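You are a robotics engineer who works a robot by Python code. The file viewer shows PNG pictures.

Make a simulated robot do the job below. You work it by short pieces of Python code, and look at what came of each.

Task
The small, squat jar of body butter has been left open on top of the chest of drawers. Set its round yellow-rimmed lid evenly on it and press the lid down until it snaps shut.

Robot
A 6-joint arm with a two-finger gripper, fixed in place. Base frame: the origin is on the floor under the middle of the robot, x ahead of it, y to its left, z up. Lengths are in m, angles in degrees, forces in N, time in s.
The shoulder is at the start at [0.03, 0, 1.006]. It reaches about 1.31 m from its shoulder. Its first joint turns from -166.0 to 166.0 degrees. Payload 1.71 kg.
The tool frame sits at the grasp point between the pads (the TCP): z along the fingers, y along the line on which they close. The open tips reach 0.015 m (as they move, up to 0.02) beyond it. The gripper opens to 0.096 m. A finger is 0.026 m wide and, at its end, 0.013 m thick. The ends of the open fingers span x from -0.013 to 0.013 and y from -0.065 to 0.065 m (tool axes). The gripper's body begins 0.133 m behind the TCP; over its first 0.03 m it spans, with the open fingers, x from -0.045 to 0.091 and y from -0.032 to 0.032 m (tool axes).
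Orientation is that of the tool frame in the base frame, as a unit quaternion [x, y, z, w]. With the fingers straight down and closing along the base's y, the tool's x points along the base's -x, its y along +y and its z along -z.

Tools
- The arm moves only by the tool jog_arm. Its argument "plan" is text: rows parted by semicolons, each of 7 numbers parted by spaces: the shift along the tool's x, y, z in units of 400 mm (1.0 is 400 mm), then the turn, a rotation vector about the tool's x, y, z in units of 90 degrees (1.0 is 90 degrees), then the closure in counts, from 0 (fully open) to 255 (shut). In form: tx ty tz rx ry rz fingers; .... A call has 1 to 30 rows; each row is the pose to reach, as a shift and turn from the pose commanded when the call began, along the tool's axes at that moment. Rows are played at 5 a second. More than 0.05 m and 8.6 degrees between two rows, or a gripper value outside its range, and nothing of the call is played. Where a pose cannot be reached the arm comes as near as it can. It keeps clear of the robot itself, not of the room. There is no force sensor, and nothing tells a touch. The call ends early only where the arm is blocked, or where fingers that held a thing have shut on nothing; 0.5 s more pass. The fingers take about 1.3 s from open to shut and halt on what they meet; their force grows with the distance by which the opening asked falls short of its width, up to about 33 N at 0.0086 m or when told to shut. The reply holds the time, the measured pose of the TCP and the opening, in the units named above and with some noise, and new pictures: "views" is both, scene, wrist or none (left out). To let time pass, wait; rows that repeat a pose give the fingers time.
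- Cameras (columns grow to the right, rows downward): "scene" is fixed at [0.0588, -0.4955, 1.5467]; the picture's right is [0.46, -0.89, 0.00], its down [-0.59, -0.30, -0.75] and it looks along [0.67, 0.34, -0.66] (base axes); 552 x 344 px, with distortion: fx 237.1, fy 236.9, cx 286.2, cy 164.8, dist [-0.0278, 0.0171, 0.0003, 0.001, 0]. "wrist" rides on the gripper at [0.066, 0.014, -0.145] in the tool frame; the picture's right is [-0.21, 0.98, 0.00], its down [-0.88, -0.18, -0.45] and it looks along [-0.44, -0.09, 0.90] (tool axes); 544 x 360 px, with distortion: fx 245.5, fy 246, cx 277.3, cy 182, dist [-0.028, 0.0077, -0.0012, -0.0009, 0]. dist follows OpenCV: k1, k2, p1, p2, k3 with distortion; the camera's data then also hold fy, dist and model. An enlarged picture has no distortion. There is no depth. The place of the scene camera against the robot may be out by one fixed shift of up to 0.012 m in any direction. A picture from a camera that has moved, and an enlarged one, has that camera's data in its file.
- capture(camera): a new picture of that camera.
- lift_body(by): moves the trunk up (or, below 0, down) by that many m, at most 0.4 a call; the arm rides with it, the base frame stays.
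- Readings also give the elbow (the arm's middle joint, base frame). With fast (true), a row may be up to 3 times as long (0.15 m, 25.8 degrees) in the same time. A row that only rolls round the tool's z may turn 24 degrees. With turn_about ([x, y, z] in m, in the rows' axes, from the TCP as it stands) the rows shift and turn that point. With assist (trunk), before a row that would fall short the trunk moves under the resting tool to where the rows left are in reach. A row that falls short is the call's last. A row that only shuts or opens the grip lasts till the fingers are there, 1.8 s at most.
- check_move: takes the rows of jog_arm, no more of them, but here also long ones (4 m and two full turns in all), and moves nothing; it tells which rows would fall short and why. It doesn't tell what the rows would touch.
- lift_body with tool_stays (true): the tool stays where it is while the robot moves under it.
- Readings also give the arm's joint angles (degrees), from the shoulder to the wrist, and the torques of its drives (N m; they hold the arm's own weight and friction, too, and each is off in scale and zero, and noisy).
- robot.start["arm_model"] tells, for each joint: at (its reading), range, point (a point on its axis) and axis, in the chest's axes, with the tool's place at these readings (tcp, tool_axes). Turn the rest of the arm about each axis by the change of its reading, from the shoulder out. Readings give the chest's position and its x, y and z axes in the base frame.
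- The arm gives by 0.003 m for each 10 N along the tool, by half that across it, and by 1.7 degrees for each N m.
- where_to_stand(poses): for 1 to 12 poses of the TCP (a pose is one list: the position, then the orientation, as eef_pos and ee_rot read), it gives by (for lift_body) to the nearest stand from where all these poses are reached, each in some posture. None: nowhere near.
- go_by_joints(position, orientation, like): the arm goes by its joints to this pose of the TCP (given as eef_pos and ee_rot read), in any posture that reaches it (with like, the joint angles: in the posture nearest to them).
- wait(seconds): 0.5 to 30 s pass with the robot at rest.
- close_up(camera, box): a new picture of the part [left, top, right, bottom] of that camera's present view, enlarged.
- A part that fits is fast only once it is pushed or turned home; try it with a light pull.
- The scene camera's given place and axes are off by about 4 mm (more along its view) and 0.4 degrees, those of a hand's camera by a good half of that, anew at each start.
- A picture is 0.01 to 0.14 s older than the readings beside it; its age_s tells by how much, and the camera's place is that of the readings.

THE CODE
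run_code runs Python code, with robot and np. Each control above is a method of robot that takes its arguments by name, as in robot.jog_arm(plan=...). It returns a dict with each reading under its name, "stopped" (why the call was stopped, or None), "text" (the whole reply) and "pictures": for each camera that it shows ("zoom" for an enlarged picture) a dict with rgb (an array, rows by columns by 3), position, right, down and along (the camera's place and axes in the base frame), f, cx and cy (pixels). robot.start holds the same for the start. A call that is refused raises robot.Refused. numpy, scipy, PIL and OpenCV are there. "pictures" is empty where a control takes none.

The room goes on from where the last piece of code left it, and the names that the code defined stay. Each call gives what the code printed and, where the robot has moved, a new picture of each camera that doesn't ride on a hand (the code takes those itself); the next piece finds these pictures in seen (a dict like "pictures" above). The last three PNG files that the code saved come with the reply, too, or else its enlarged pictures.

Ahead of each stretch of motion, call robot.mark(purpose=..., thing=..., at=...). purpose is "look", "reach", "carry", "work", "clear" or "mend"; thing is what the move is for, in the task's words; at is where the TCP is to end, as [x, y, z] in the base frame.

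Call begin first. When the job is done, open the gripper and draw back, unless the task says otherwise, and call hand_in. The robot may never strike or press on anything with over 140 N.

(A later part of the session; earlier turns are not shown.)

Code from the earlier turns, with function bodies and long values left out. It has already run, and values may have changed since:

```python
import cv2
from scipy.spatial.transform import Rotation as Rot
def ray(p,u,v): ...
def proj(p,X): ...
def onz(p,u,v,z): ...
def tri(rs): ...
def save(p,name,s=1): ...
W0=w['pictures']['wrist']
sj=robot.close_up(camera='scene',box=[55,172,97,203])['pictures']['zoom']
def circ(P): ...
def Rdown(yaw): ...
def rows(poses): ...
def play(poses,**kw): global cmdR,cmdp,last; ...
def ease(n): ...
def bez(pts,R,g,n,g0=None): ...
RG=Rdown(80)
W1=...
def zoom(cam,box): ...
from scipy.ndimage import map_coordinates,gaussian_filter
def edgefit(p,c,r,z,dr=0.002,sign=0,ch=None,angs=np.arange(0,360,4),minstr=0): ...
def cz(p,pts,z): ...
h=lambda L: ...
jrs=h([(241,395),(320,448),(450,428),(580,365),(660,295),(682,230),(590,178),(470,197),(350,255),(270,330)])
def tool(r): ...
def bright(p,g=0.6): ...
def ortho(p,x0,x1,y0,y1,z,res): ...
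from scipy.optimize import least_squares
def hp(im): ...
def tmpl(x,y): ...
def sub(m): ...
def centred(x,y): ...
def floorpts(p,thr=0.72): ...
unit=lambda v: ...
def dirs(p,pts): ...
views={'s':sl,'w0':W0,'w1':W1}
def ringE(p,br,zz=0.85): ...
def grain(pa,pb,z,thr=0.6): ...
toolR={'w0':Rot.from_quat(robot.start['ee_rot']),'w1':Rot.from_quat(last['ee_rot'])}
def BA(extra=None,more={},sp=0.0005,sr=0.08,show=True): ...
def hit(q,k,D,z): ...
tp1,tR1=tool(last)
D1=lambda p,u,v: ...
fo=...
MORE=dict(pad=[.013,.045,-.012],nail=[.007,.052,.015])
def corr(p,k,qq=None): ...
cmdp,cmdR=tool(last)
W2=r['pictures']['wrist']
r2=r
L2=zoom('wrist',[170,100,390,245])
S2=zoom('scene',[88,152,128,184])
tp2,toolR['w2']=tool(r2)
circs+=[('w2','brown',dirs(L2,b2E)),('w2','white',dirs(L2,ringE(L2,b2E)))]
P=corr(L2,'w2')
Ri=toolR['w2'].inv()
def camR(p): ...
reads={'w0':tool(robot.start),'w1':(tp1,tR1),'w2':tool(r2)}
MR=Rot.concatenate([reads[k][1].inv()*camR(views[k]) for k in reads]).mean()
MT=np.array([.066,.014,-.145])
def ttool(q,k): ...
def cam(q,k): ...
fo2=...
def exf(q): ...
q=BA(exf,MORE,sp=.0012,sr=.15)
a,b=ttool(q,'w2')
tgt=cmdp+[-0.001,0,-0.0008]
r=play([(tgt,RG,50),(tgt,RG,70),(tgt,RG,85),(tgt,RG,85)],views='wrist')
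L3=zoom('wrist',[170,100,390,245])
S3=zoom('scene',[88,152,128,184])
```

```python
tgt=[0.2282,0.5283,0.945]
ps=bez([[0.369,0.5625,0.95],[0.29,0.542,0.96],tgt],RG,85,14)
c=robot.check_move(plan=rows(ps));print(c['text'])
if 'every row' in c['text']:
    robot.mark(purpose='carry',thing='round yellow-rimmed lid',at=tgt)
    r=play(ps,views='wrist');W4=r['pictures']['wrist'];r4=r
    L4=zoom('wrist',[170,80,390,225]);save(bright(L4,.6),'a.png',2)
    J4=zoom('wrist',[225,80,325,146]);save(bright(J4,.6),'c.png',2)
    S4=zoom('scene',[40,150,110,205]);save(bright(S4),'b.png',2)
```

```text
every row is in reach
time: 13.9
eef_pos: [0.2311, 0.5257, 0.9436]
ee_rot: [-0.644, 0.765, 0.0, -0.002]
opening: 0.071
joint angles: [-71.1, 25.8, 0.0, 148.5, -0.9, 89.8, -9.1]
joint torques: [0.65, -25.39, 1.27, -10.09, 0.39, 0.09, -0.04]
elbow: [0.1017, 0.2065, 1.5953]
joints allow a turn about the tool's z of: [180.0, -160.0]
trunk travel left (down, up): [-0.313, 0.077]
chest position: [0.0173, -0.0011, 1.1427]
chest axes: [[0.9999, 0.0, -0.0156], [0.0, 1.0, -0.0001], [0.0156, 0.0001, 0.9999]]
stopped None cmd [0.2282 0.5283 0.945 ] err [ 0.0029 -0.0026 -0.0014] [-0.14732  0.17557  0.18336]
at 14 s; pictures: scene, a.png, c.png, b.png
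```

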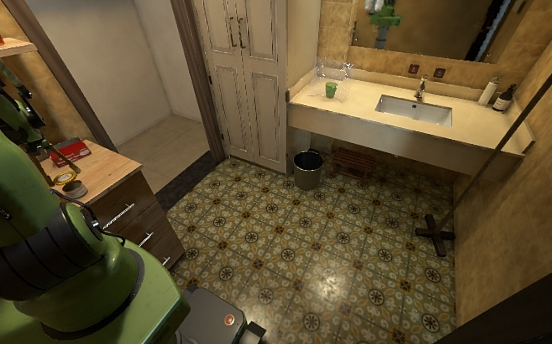

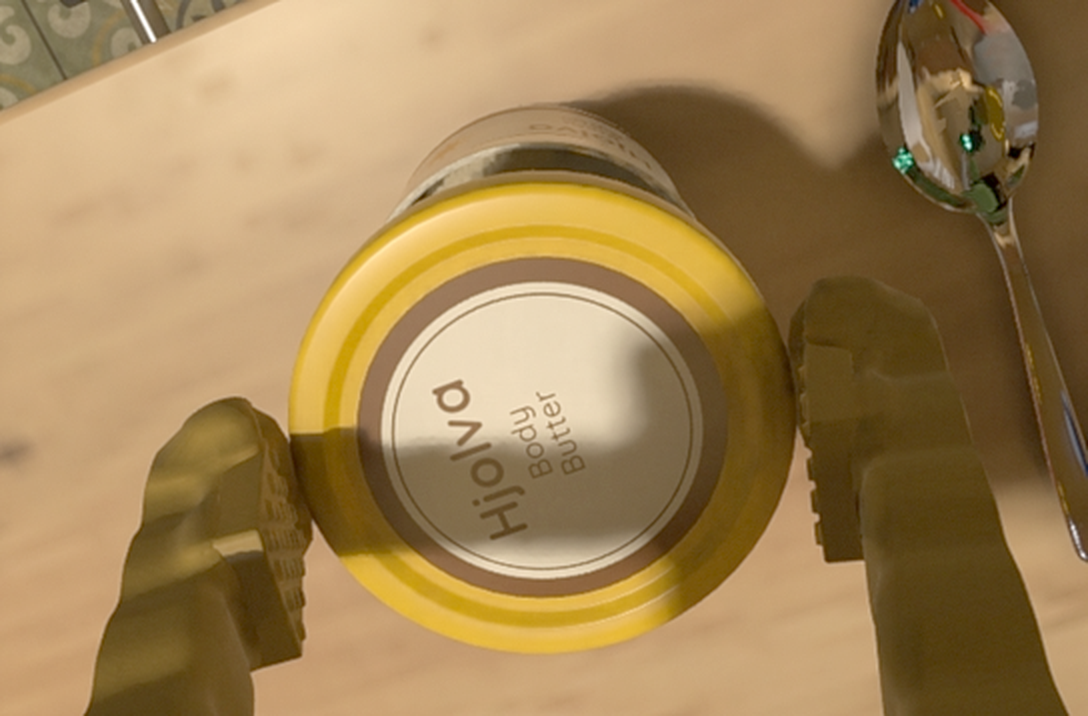

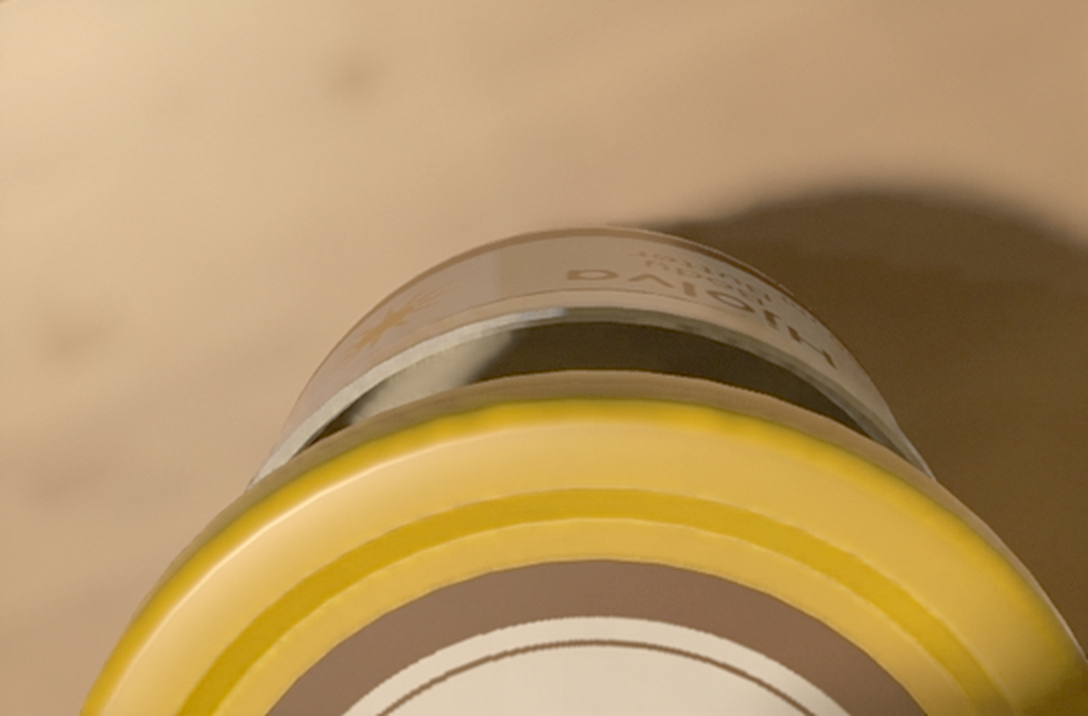

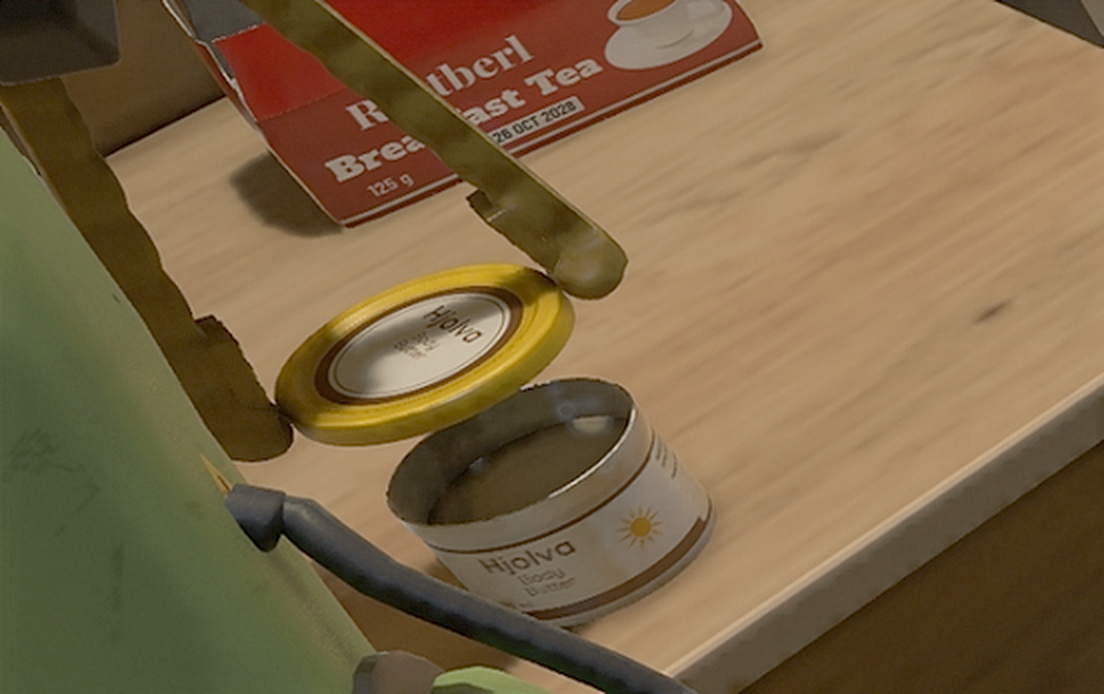

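```python
views['w4']=W4;reads['w4']=tool(r4);toolR['w4']=reads['w4'][1]
b4=h([(358,427),(542,257),(726,427),(542,598),(412,306),(672,547)]);c=cz(L4,b4,0.935);b4E=edgefit(L4,c[:2],c[2],0.935,0.0012,1);w4E=ringE(L4,b4E,0.935)
S4z=zoom('scene',[52,168,96,200])
s4=h([(315,380),(365,405),(450,385),(505,345),(522,305),(480,286),(410,298),(345,335)]);c=cz(S4,s4,0.93);s4E=edgefit(S4z,c[:2],c[2],0.93,0.002,1);sw4E=ringE(S4z,s4E,0.93)
rim4=h([(253,480),(290,437),(335,394),(400,352),(470,323),(560,307),(650,311),(740,335),(820,375),(880,423),(930,474)])
c=cz(sj,jrs,0.885)
ex=[('w4',dirs(L4,b4E),0),('w4',dirs(L4,w4E),1),('s',dirs(S4z,s4E),0),('s',dirs(S4z,sw4E),1)]
circs+=[('w4','rim',dirs(J4,rim4))]
def exf2(q):
    r=exf(q)
    for k,D,i in ex: r.append((np.linalg.norm(hit(q,k,D,q['lid4'][2])-q['lid4'],axis=1)-q['lr'][i])/.0005)
    return r
MORE['lid4']=[.23,.527,.933]
q=BA(exf2,MORE,sp=.0012,sr=.15)
print('jar-lid',q['jar'][:3]-q['lid4'])
a,b=ttool(q,'w4');print(a,(b*RG.inv()).as_rotvec(degrees=True),'lid in tool',b.inv().apply(q['lid4']-a))
print(cz(corr(J4,'w4'),rim4,q['jar'][2]),cz(corr(sj,'s'),jrs,q['jar'][2]),cz(corr(S4z,'s'),s4E,q['lid4'][2]),cz(corr(L4,'w4'),b4E,q['lid4'][2]))
def draw(P,k,cs,name,g=.6):
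    im=cv2.resize(bright(P,g),None,fx=2,fy=2,interpolation=cv2.INTER_CUBIC);t=np.radians(np.arange(0,360,5))
    for c,r_,col in cs:
        for u,v in proj(corr(P,k),np.c_[c[0]+r_*np.cos(t),c[1]+r_*np.sin(t),t*0+c[2]]): cv2.circle(im,(int(round(u*2+.5)),int(round(v*2+.5))),1,col,-1)
    save(im,name)
cs=[(q['jar'],q['jar'][3],(0,255,255)),(q['lid4'],q['lr'][0],(0,0,255)),([*q['jar'][:2],q['zt'][0]+.001],.031,(255,0,255))]
draw(J4,'w4',cs,'a.png');draw(S4z,'s',cs,'b.png')
```

```text
cost 44.60872325833402 1282
wt [-0.00154 -0.00196  0.00439] +- [0.00028 0.00024 0.00145]
wr [ 0.01541 -0.04444  0.12906] +- [0.07101 0.07677 0.08847]
st [-0.00908 -0.00526  0.00168] +- [0.00189 0.00204 0.00213]
sr [ 0.11123  0.14918 -0.16974] +- [0.02544 0.03153 0.09953]
grid [ 1.0748   0.45831  0.29929 -0.00202] +- [0.00125 0.00159 0.00041 0.00172]
lid [0.37035 0.56127 0.84601] +- [0.0005  0.00052 0.0013 ]
lr [0.02548 0.02209] +- [0.00005 0.00005]
jar [0.22952 0.52675 0.8871  0.03166] +- [0.00056 0.00057 0.00137 0.00011]
zt [0.83853] +- [0.0013]
ew0 [ 0.00039 -0.00038 -0.00016 -0.10096 -0.02534  0.06019] +- [0.00062 0.00066 0.00066 0.07127 0.07555 0.07439]
ew1 [-0.00061  0.00158 -0.0001   0.0015  -0.02025 -0.0157 ] +- [0.00049 0.00052 0.00049 0.07733 0.06958 0.07643]
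ew2 [-0.00041 -0.00077 -0.00054 -0.0293   0.04981  0.00605] +- [0.00049 0.00051 0.0005  0.10362 0.10438 0.10508]
ew4 [ 0.0008   0.00015  0.00015 -0.01082  0.08372  0.03969] +- [0.00052 0.00057 0.00052 0.105   0.10448 0.10747]
pad [ 0.00866  0.04129 -0.02183] +- [0.00013 0.00017 0.00132]
nail [0.00529 0.04826 0.01116] +- [0.00014 0.00025 0.00128]
pad2 [ 0.0087   0.0383  -0.02084] +- [0.00014 0.00016 0.00132]
lid4 [0.22993 0.5269  0.93305] +- [0.00053 0.00059 0.00141]
jar-lid [-0.00041 -0.00015 -0.04595]
[0.22988 0.52664 0.94483] [-0.09744  0.14212  0.14331] lid in tool [-0.00029 -0.00002  0.01178]
[0.22971 0.52688 0.03181 0.0001 ] [0.22972 0.52656 0.03191 0.00044] [0.22992 0.52687 0.0255  0.00007] [0.22992 0.52689 0.02547 0.00004]
at 14 s; pictures: a.png, b.png
```

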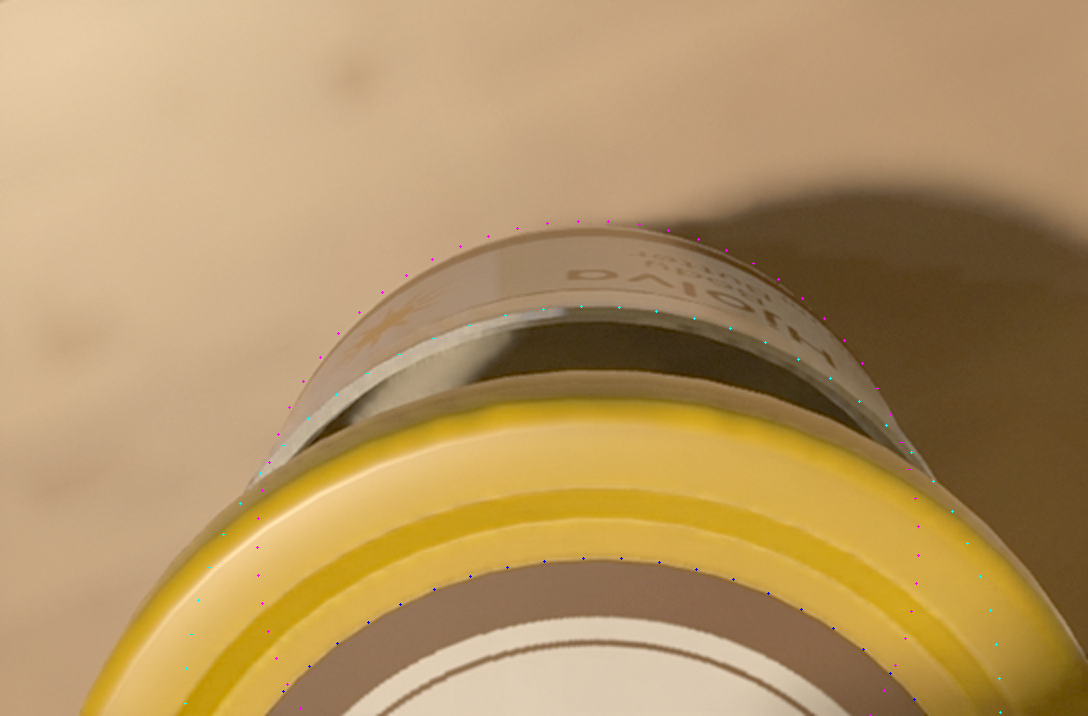

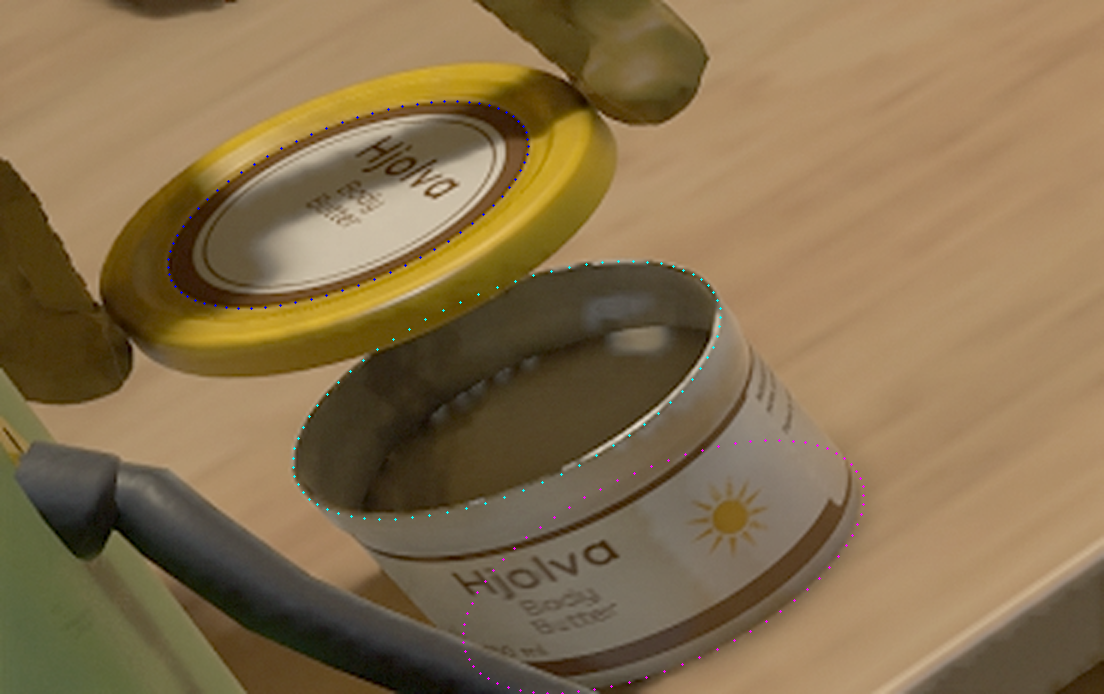

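```python
tgt=[0.2279,0.5282,0.9010]
robot.mark(purpose='carry',thing='round yellow-rimmed lid',at=tgt)
r=play(bez([tgt],RG,85,8),views='wrist');W5=r['pictures']['wrist'];r5=r
def lidfit(P,k,c0):
    Pc=corr(P,k);c0=np.array(c0,float)
    e1=edgefit(Pc,c0[:2],q['lr'][1],c0[2],0.003,-1);c=cz(Pc,e1,c0[2])
    E=[edgefit(Pc,c[:2],c[2]*q['lr'][0]/q['lr'][1],c0[2],0.0012,1),edgefit(Pc,c[:2],c[2],c0[2],0.0009,-1)]
    return [dirs(Pc,e) for e in E],Pc['position']
def lid3d(obs,c0,tilt=True,fixy=None):
    def res(x):
        n=unit(np.array([x[3],x[4],1.]));r=[x[3:5]*(1e-4 if tilt else 10)]
        for Ds,o in obs:
            for D,rad in zip(Ds,q['lr']):
                X=o+D*(((x[:3]-o)@n)/(D@n))[:,None];r.append(np.linalg.norm(X-x[:3],axis=1)-rad)
        if fixy is not None: r.append([(x[1]-fixy)*100])
        return np.concatenate(r)/1e-4
    x=least_squares(res,[*c0,0,0],loss='soft_l1',x_scale=[1e-3]*3+[1e-2]*2).x
    return np.r_[x[:3],np.degrees(x[3:])]
def measure(r,key,zl):
    views[key]=r['pictures']['wrist'];q['e'+key]=np.zeros(6)
    Lz=zoom('wrist',[170,80,390,225]);Sz=zoom('scene',[52,168,96,200])
    c0=[*q['jar'][:2],zl]
    x=lid3d([lidfit(Lz,key,c0)],c0);a,b=ttool(q,key);print('wrist lid',x,'in tool',b.inv().apply(x[:3]-a),'tool',a)
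    print('scene lid (y fixed)',lid3d([lidfit(Sz,'s',c0)],c0,fixy=q['jar'][1]))
    save(bright(Lz,.7),'a.png',2);save(bright(Sz),'b.png',2)
    return Lz,Sz
L5,S5=measure(r,'w5',0.890)
```

```text
time: 15.7
eef_pos: [0.2297, 0.5262, 0.902]
ee_rot: [-0.644, 0.765, 0.0, -0.002]
opening: 0.071
joint angles: [-71.0, 30.9, 0.0, 154.1, -0.8, 89.8, -9.2]
joint torques: [0.86, -25.99, 1.2, -7.07, 0.08, 0.24, -0.02]
elbow: [0.1109, 0.2406, 1.5742]
joints allow a turn about the tool's z of: [180.0, -160.0]
trunk travel left (down, up): [-0.313, 0.077]
chest position: [0.0172, -0.0012, 1.1428]
chest axes: [[0.9999, 0.0, -0.0154], [0.0, 1.0, 0.0], [0.0154, 0.0, 0.9999]]
stopped None cmd [0.2279 0.5282 0.901 ] err [ 0.0018 -0.002   0.001 ] [-0.14732  0.17557  0.18336]
wrist lid [0.2286  0.52546 0.89055 0.24916 0.05755] in tool [-0.00029 -0.00004  0.01177] tool [0.22854 0.52521 0.90232]
scene lid (y fixed) [ 0.22952  0.52675  0.89062 -0.06695 -0.06589]
at 16 s; pictures: scene, a.png, b.png
```

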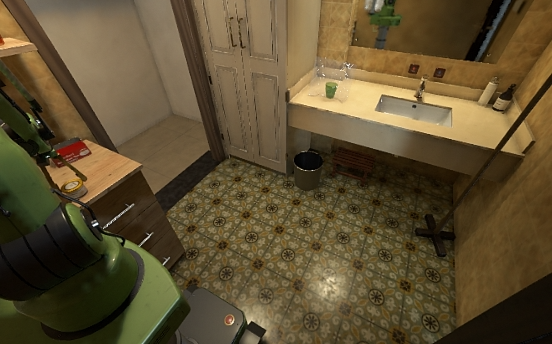

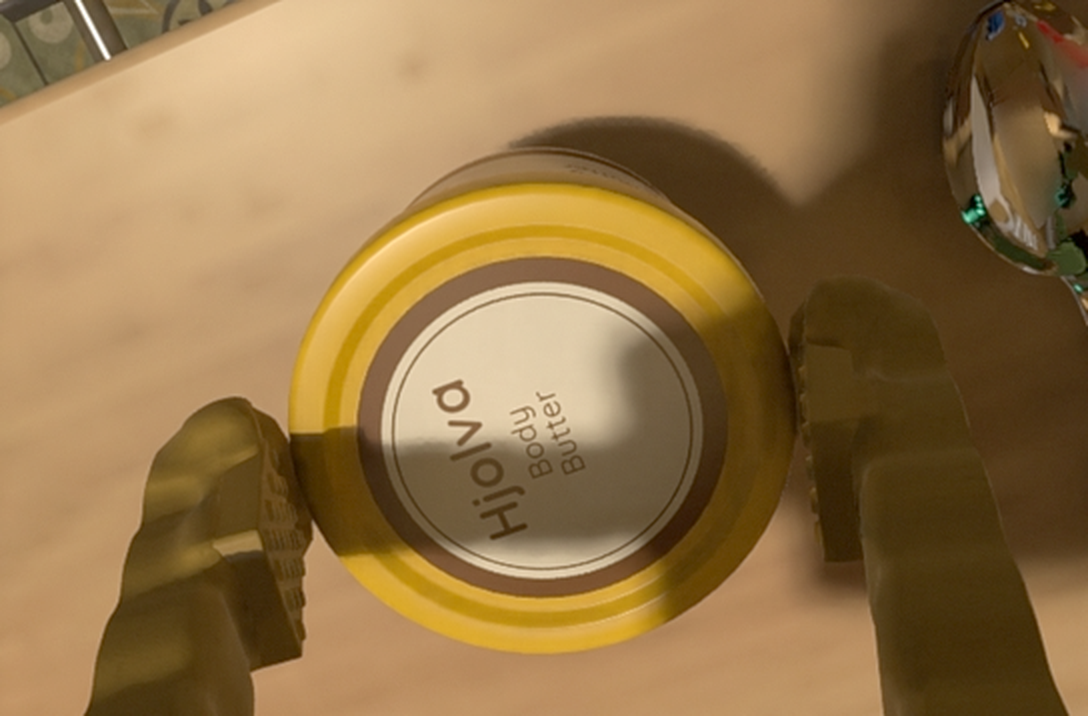

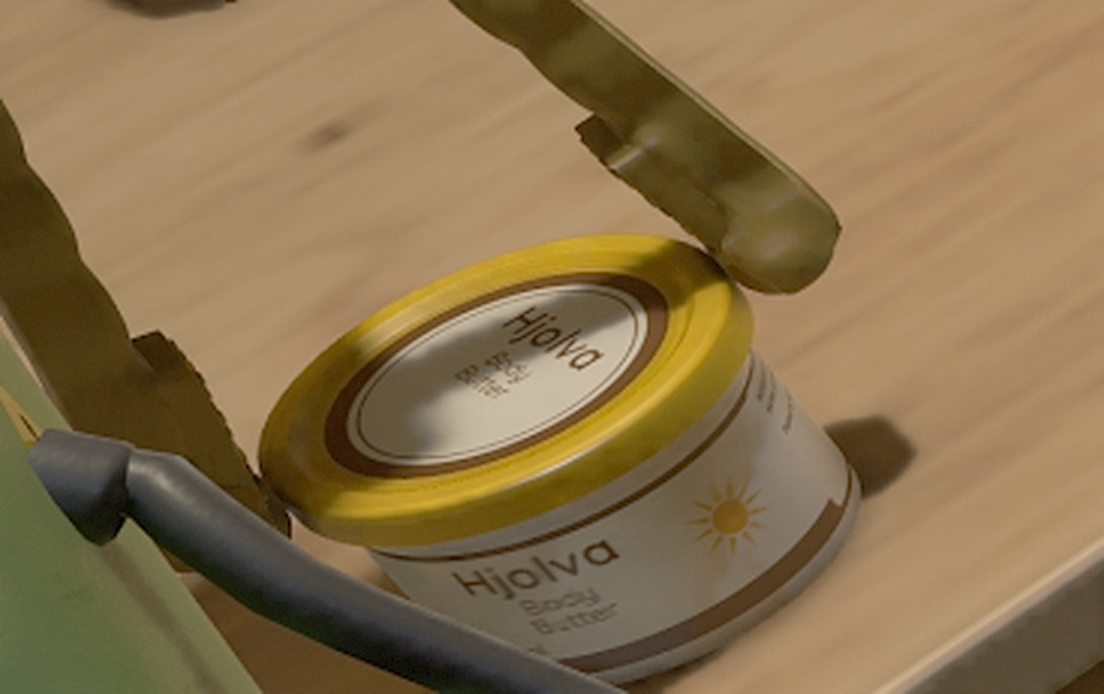

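```python
tgt=[0.2279,0.5282,0.8890]
robot.mark(purpose='work',thing='round yellow-rimmed lid',at=tgt)
r=play(bez([tgt],RG,100,7),views='wrist');r6=r
L6,S6=measure(r,'w6',0.889)
```

```text
time: 17.3
eef_pos: [0.2282, 0.5264, 0.9016]
ee_rot: [-0.644, 0.765, 0.001, 0.001]
opening: 0.071
joint angles: [-71.0, 31.1, 0.0, 154.3, -0.9, 89.7, -9.2]
joint torques: [0.17, -18.02, 1.21, 1.35, 0.52, 1.04, -0.03]
elbow: [0.1134, 0.2433, 1.5703]
joints allow a turn about the tool's z of: [180.0, -160.0]
trunk travel left (down, up): [-0.313, 0.077]
chest position: [0.0158, -0.0021, 1.1441]
chest axes: [[0.9999, 0.0, -0.0151], [0.0, 1.0, 0.001], [0.0151, -0.001, 0.9999]]
stopped None cmd [0.2279 0.5282 0.889 ] err [ 0.0003 -0.0018  0.0126] [ 0.16144 -0.01412  0.18336]
wrist lid [0.22789 0.52511 0.88911 0.17701 0.06194] in tool [-0.00028 -0.00003  0.01174] tool [0.22781 0.52485 0.90085]
scene lid (y fixed) [ 0.22944  0.52675  0.8893  -0.09184 -0.12495]
at 17 s; pictures: scene, a.png, b.png
```

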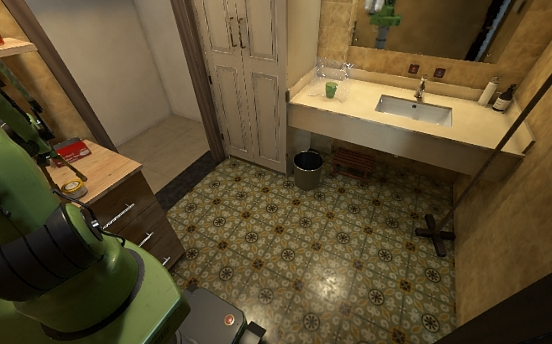

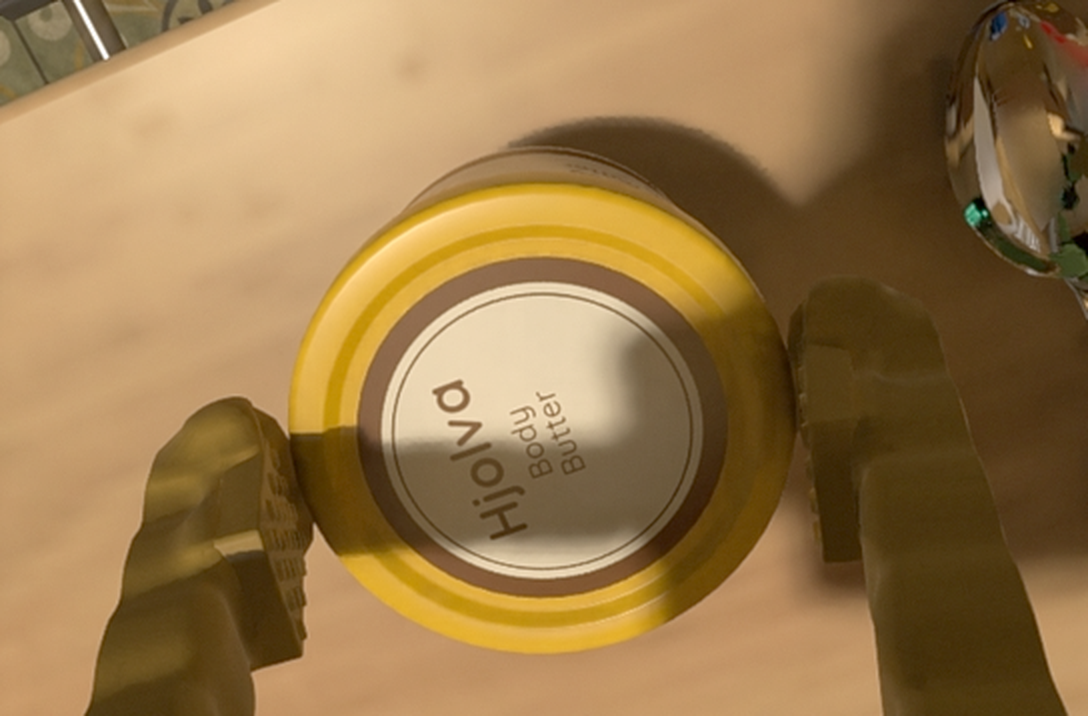

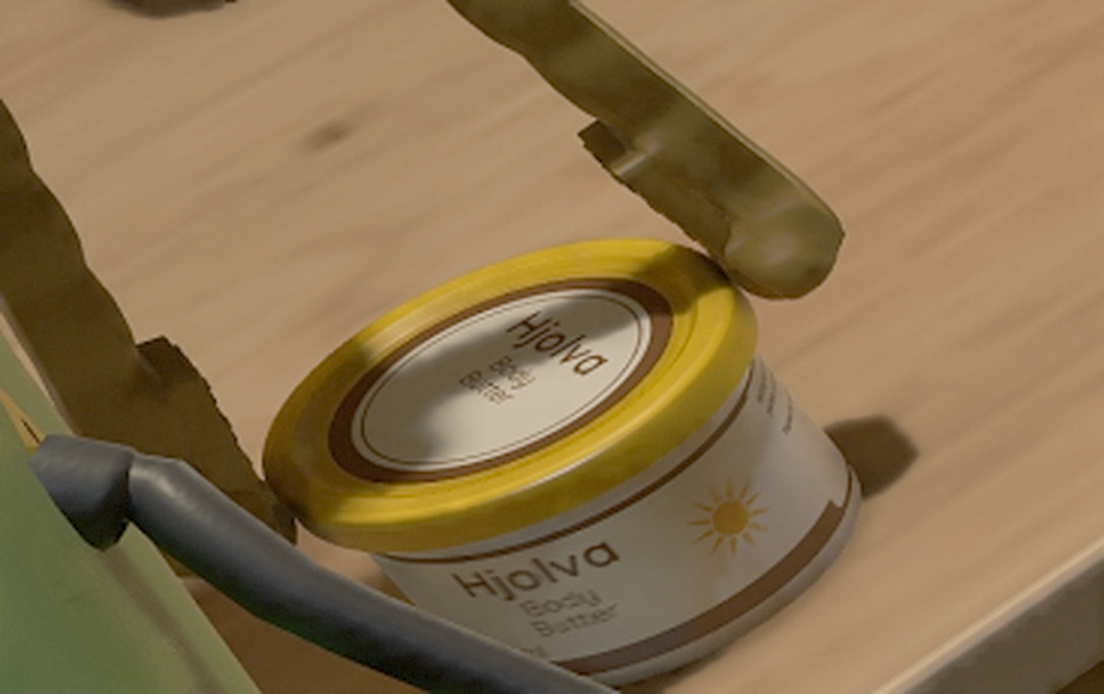

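```python
tgt=[0.2279,0.5282,0.8815]
robot.mark(purpose='work',thing='round yellow-rimmed lid',at=tgt)
r=play(bez([tgt],RG,100,5),views='wrist');r7=r
L7,S7=measure(r,'w7',0.888)
```

```text
time: 18.4
eef_pos: [0.2288, 0.5253, 0.9005]
ee_rot: [-0.644, 0.765, 0.002, 0.002]
opening: 0.071
joint angles: [-71.0, 31.2, 0.0, 154.5, -0.8, 89.6, -9.2]
joint torques: [0.39, -13.43, 1.12, 5.92, 0.58, 1.66, -0.09]
elbow: [0.117, 0.2415, 1.5705]
joints allow a turn about the tool's z of: [180.0, -160.0]
trunk travel left (down, up): [-0.313, 0.077]
chest position: [0.0172, -0.0035, 1.1434]
chest axes: [[0.9999, 0.0, -0.0148], [0.0, 1.0, 0.0016], [0.0148, -0.0016, 0.9999]]
stopped None cmd [0.2279 0.5282 0.8815] err [ 0.0009 -0.0029  0.019 ] [ 0.32289 -0.02825  0.18336]
wrist lid [ 0.22928  0.5259   0.889   -0.06349 -0.05926] in tool [-0.00036  0.00001  0.01127] tool [0.22922 0.5255  0.90027]
scene lid (y fixed) [ 0.22939  0.52675  0.88915 -0.20948 -0.20091]
at 18 s; pictures: scene, a.png, b.png
```

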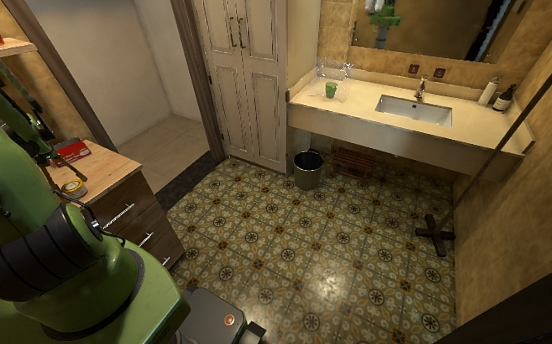

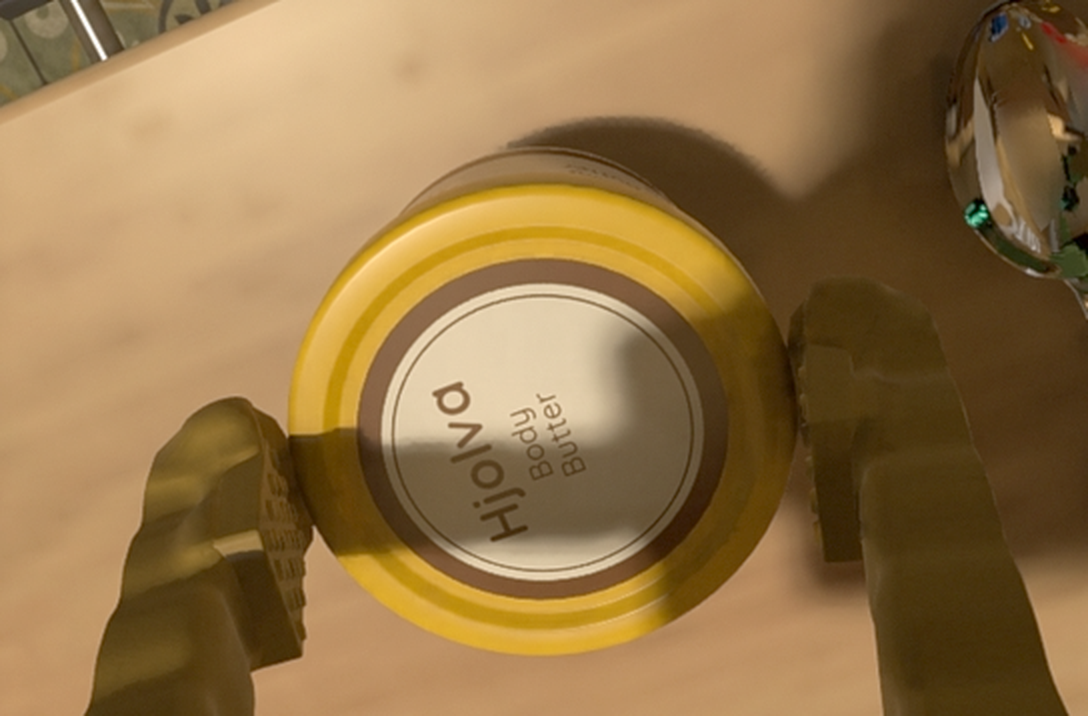

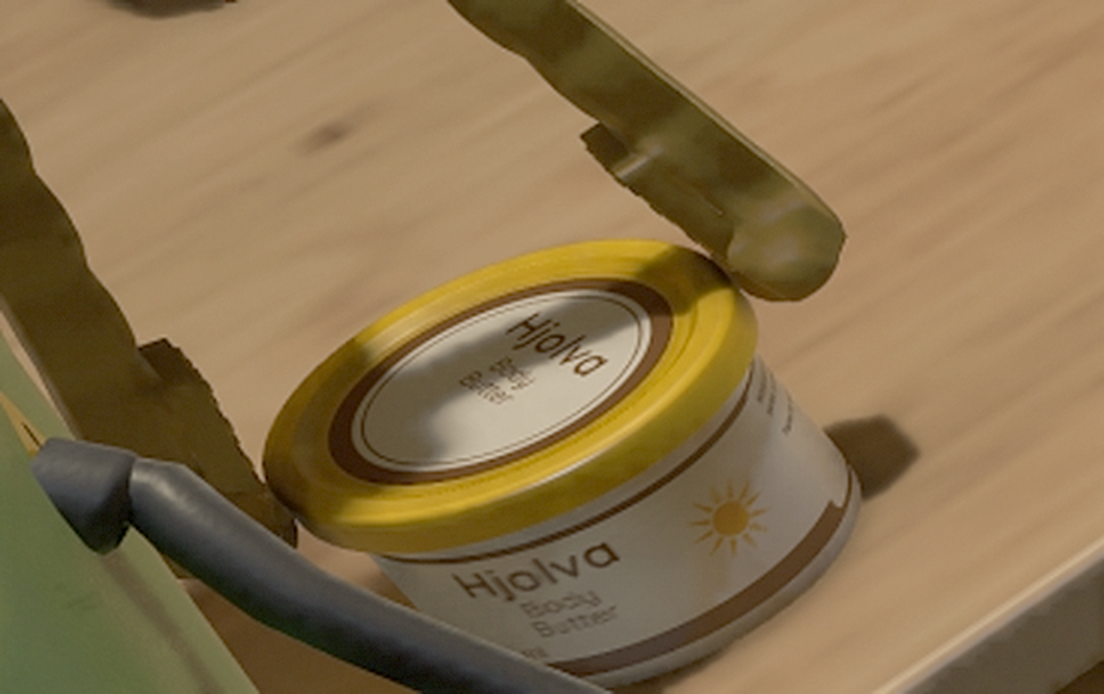

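```python
tgt=[0.2279,0.5282,0.9070]
robot.mark(purpose='work',thing='round yellow-rimmed lid',at=tgt)
r=play(bez([tgt],RG,100,8),views='wrist');r8=r
L8,S8=measure(r,'w8',0.8955)
save(np.vstack([bright(S7),bright(S8)]),'c.png',1.5)
```

```text
time: 20.5
eef_pos: [0.2281, 0.5277, 0.9062]
ee_rot: [-0.644, 0.765, 0.0, -0.002]
opening: 0.071
joint angles: [-71.0, 30.4, 0.0, 153.6, -0.8, 89.8, -9.2]
joint torques: [-0.4, -28.13, 1.27, -8.79, 0.41, 0.05, 0.04]
elbow: [0.1147, 0.2383, 1.5727]
joints allow a turn about the tool's z of: [180.0, -160.0]
trunk travel left (down, up): [-0.313, 0.077]
chest position: [0.0181, 0.0005, 1.1443]
chest axes: [[0.9999, 0.0, -0.0156], [0.0, 1.0, -0.0002], [0.0156, 0.0002, 0.9999]]
stopped None cmd [0.2279 0.5282 0.907 ] err [ 0.0002 -0.0005 -0.0008] [-0.14732  0.17557  0.18336]
wrist lid [0.22968 0.52661 0.89983 0.23803 0.15925] in tool [-0.00073 -0.00008  0.00617] tool [0.22949 0.52592 0.906  ]
scene lid (y fixed) [0.22943 0.52675 0.89588 0.05955 0.35522]
at 21 s; pictures: scene, a.png, b.png, c.png
```

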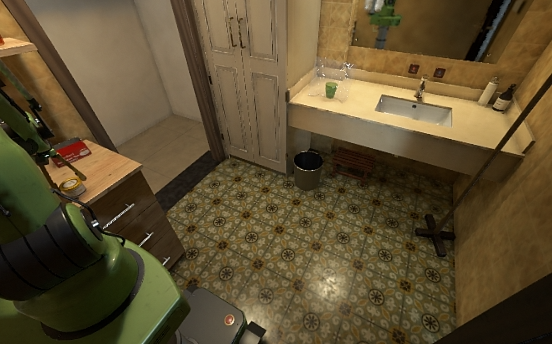

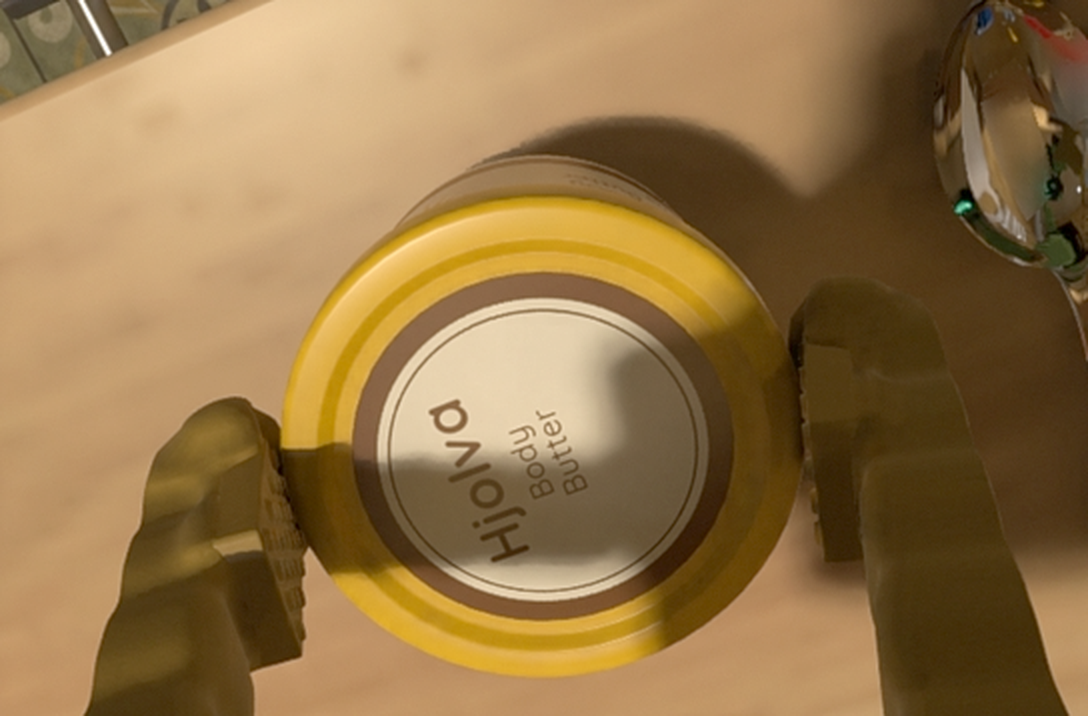

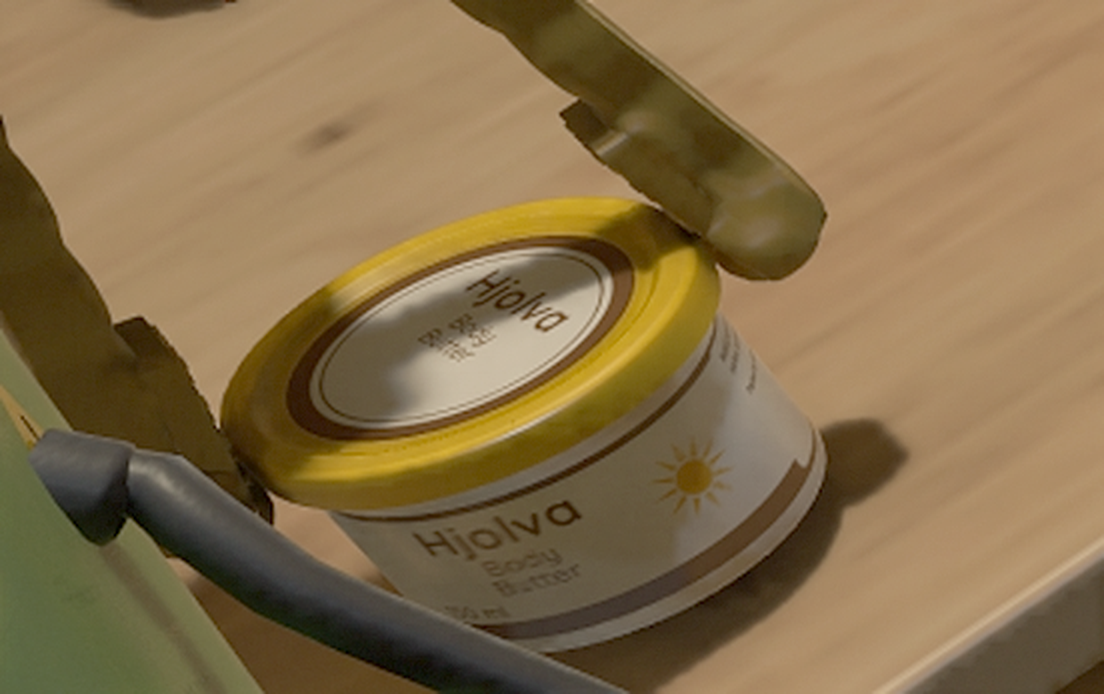

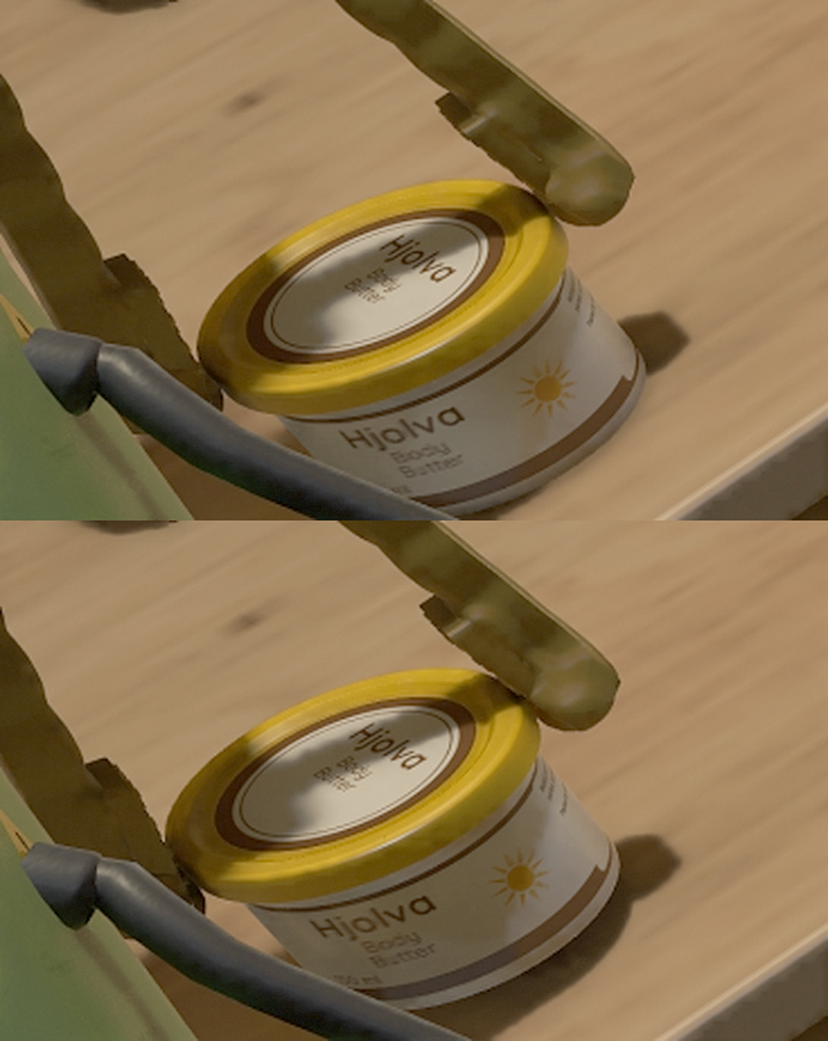

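```python
tgt=[0.2279,0.5282,0.8945]
robot.mark(purpose='carry',thing='jar of body butter',at=tgt)
r=play(bez([tgt],RG,100,6))
S9=zoom('scene',[52,168,96,200]);c0=[*q['jar'][:2],0.8893]
x=lid3d([lidfit(S9,'s',c0)],c0,fixy=q['jar'][1]);print(x)
end=[0.29,0.52,1.0]
ps=[(tgt,RG,0)]+bez([[0.2279,0.5282,0.95],[0.235,0.528,0.975],end],RG,0,10)
c=robot.check_move(plan=rows(ps));print(c['text'])
if abs(x[2]-0.8893)<0.0007 and 'every row' in c['text']:
    robot.mark(purpose='clear',thing='jar of body butter',at=end)
    r=play(ps,views='wrist');save(r['pictures']['wrist'],'a.png',2)
    S10=zoom('scene',[52,168,96,200]);save(bright(S10),'b.png',2)
    print(lid3d([lidfit(S10,'s',c0)],c0,fixy=q['jar'][1]))
else: save(bright(S9),'b.png',2)
```

```text
time: 22.0
eef_pos: [0.2279, 0.5255, 0.8953]
ee_rot: [-0.644, 0.765, -0.001, -0.001]
opening: 0.071
joint angles: [-71.1, 31.7, 0.0, 154.9, -0.8, 89.8, -9.2]
joint torques: [0.02, -26.67, 1.24, -8.21, 0.23, -0.03, 0.07]
elbow: [0.1137, 0.2471, 1.5679]
joints allow a turn about the tool's z of: [180.0, -160.0]
trunk travel left (down, up): [-0.313, 0.077]
chest position: [0.0179, 0.0004, 1.1444]
chest axes: [[0.9999, 0.0, -0.0155], [0.0, 1.0, -0.0001], [0.0155, 0.0001, 0.9999]]
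stopped None cmd [0.2279 0.5282 0.8945] err [ 0.     -0.0027  0.0008] [-0.16144  0.01412  0.18336]
[ 0.22893  0.52675  0.8904  -0.03825  0.04188]
every row is in reach
at 22 s; pictures: scene, b.png
```

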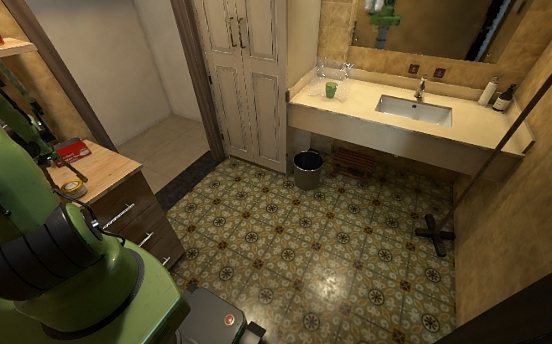

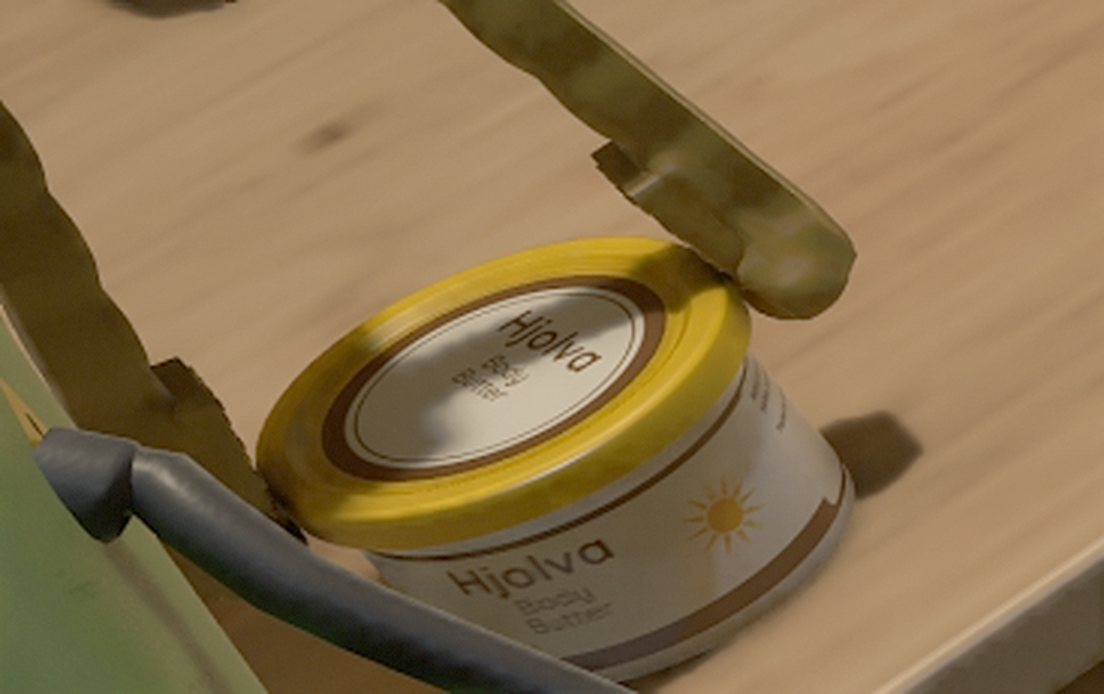

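```python
def shift(Pa,Pb,box,m=32):
    l,t,r_,b=box;f=lambda P:(lambda g:(gaussian_filter(g,.8)/gaussian_filter(g,6)).astype(np.float32))(P['rgb'][...,2].astype(float)+4)
    mx,i,j=sub(cv2.matchTemplate(f(Pb)[t-m:b+m//3,l-m:r_+m//3],f(Pa)[t:b,l:r_],cv2.TM_CCOEFF_NORMED));return np.array([i-m,j-m]),mx
for n,P,zl in (('rest',S5,.8906),('30N',S6,.8893),('50N',S7,.8892),('lifted',S8,.9003),('now',S9,.8904)):
    c0=[*q['jar'][:2],zl];x=lid3d([lidfit(P,'s',c0)],c0,fixy=q['jar'][1]);Pc=corr(P,'s');dz=[]
    for box in ((343,238,388,280),(224,266,312,304)):
        s,mx=shift(S5,P,box);u,v=(box[0]+box[2])/2,(box[1]+box[3])/2
        X=[(lambda o,d:o+d*(0.497-o[1])/d[1])(*ray(Pc,u+k*s[0],v+k*s[1])) for k in (0,1)];dz.append(X[1]-X[0])
    print(n,x,'jar',np.round(np.array(dz)*1000,2).tolist(),'lid rel',round((x[2]-np.mean(dz,0)[2]-q['jar'][2])*1000,2))
```

```text
rest [ 0.22952  0.52675  0.89062 -0.05584 -0.06592] jar [[0.0, 0.0, -0.0], [0.0, 0.0, 0.0]] lid rel 3.52
30N [ 0.22944  0.52675  0.8893  -0.09591 -0.12546] jar [[-0.13, 0.0, -0.28], [-0.13, 0.0, -0.39]] lid rel 2.53
50N [ 0.22938  0.52675  0.88915 -0.20839 -0.19915] jar [[-0.15, 0.0, -0.41], [-0.17, 0.0, -0.55]] lid rel 2.53
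lifted [ 0.22916  0.52675  0.90043 -0.01924  0.00052] jar [[-0.2, 0.0, 10.86], [-0.2, 0.0, 10.59]] lid rel 2.61
now [ 0.22893  0.52675  0.8904  -0.03381  0.04227] jar [[-0.46, -0.0, 0.79], [-0.47, 0.0, 0.56]] lid rel 2.62
at 22 s; pictures: none, as the robot has not moved
```

```python
tgt=[0.2279,0.5282,0.8933];end=[0.29,0.52,1.0]
robot.mark(purpose='clear',thing='jar of body butter',at=end)
ps=[(tgt,RG,100),(tgt,RG,0)]+bez([[0.2279,0.5282,0.95],[0.235,0.528,0.975],end],RG,0,10)
r=play(ps,views='wrist');save(r['pictures']['wrist'],'a.png',2)
S10=zoom('scene',[52,168,96,200]);save(bright(S10),'b.png',2)
P=S10;c0=[*q['jar'][:2],.8897];x=lid3d([lidfit(P,'s',c0)],c0,fixy=q['jar'][1]);Pc=corr(P,'s');dz=[]
for box in ((343,238,388,280),(224,266,312,304)):
    s,mx=shift(S5,P,box);u,v=(box[0]+box[2])/2,(box[1]+box[3])/2
    X=[(lambda o,d:o+d*(0.497-o[1])/d[1])(*ray(Pc,u+k*s[0],v+k*s[1])) for k in (0,1)];dz.append(X[1]-X[0])
print(x,'jar',np.round(np.array(dz)*1000,2).tolist(),'lid rel',round((x[2]-np.mean(dz,0)[2]-q['jar'][2])*1000,2))
save(zoom('scene',[0,120,160,230]),'c.png',2)
```

```text
time: 25.3
eef_pos: [0.2909, 0.5194, 1.0015]
ee_rot: [-0.644, 0.765, 0.001, -0.002]
opening: 0.0958
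joint angles: [-65.0, 20.9, 0.0, 140.1, -0.7, 89.7, -15.2]
joint torques: [-0.13, -24.97, 1.1, -11.71, 0.24, -0.07, 0.05]
elbow: [0.1077, 0.1591, 1.6098]
joints allow a turn about the tool's z of: [190.0, -150.0]
trunk travel left (down, up): [-0.313, 0.077]
chest position: [0.0179, 0.0003, 1.1443]
chest axes: [[0.9999, 0.0, -0.0155], [0.0, 1.0, 0.0001], [0.0155, -0.0001, 0.9999]]
stopped None cmd [0.29 0.52 1.  ] err [ 0.0009 -0.0006  0.0015] [-0.05953  0.24923  0.18336]
[0.22886 0.52675 0.8902  0.01807 0.06315] jar [[-0.47, 0.0, 0.7], [-0.47, 0.0, 0.44]] lid rel 2.53
at 25 s; pictures: scene, a.png, b.png, c.png
```

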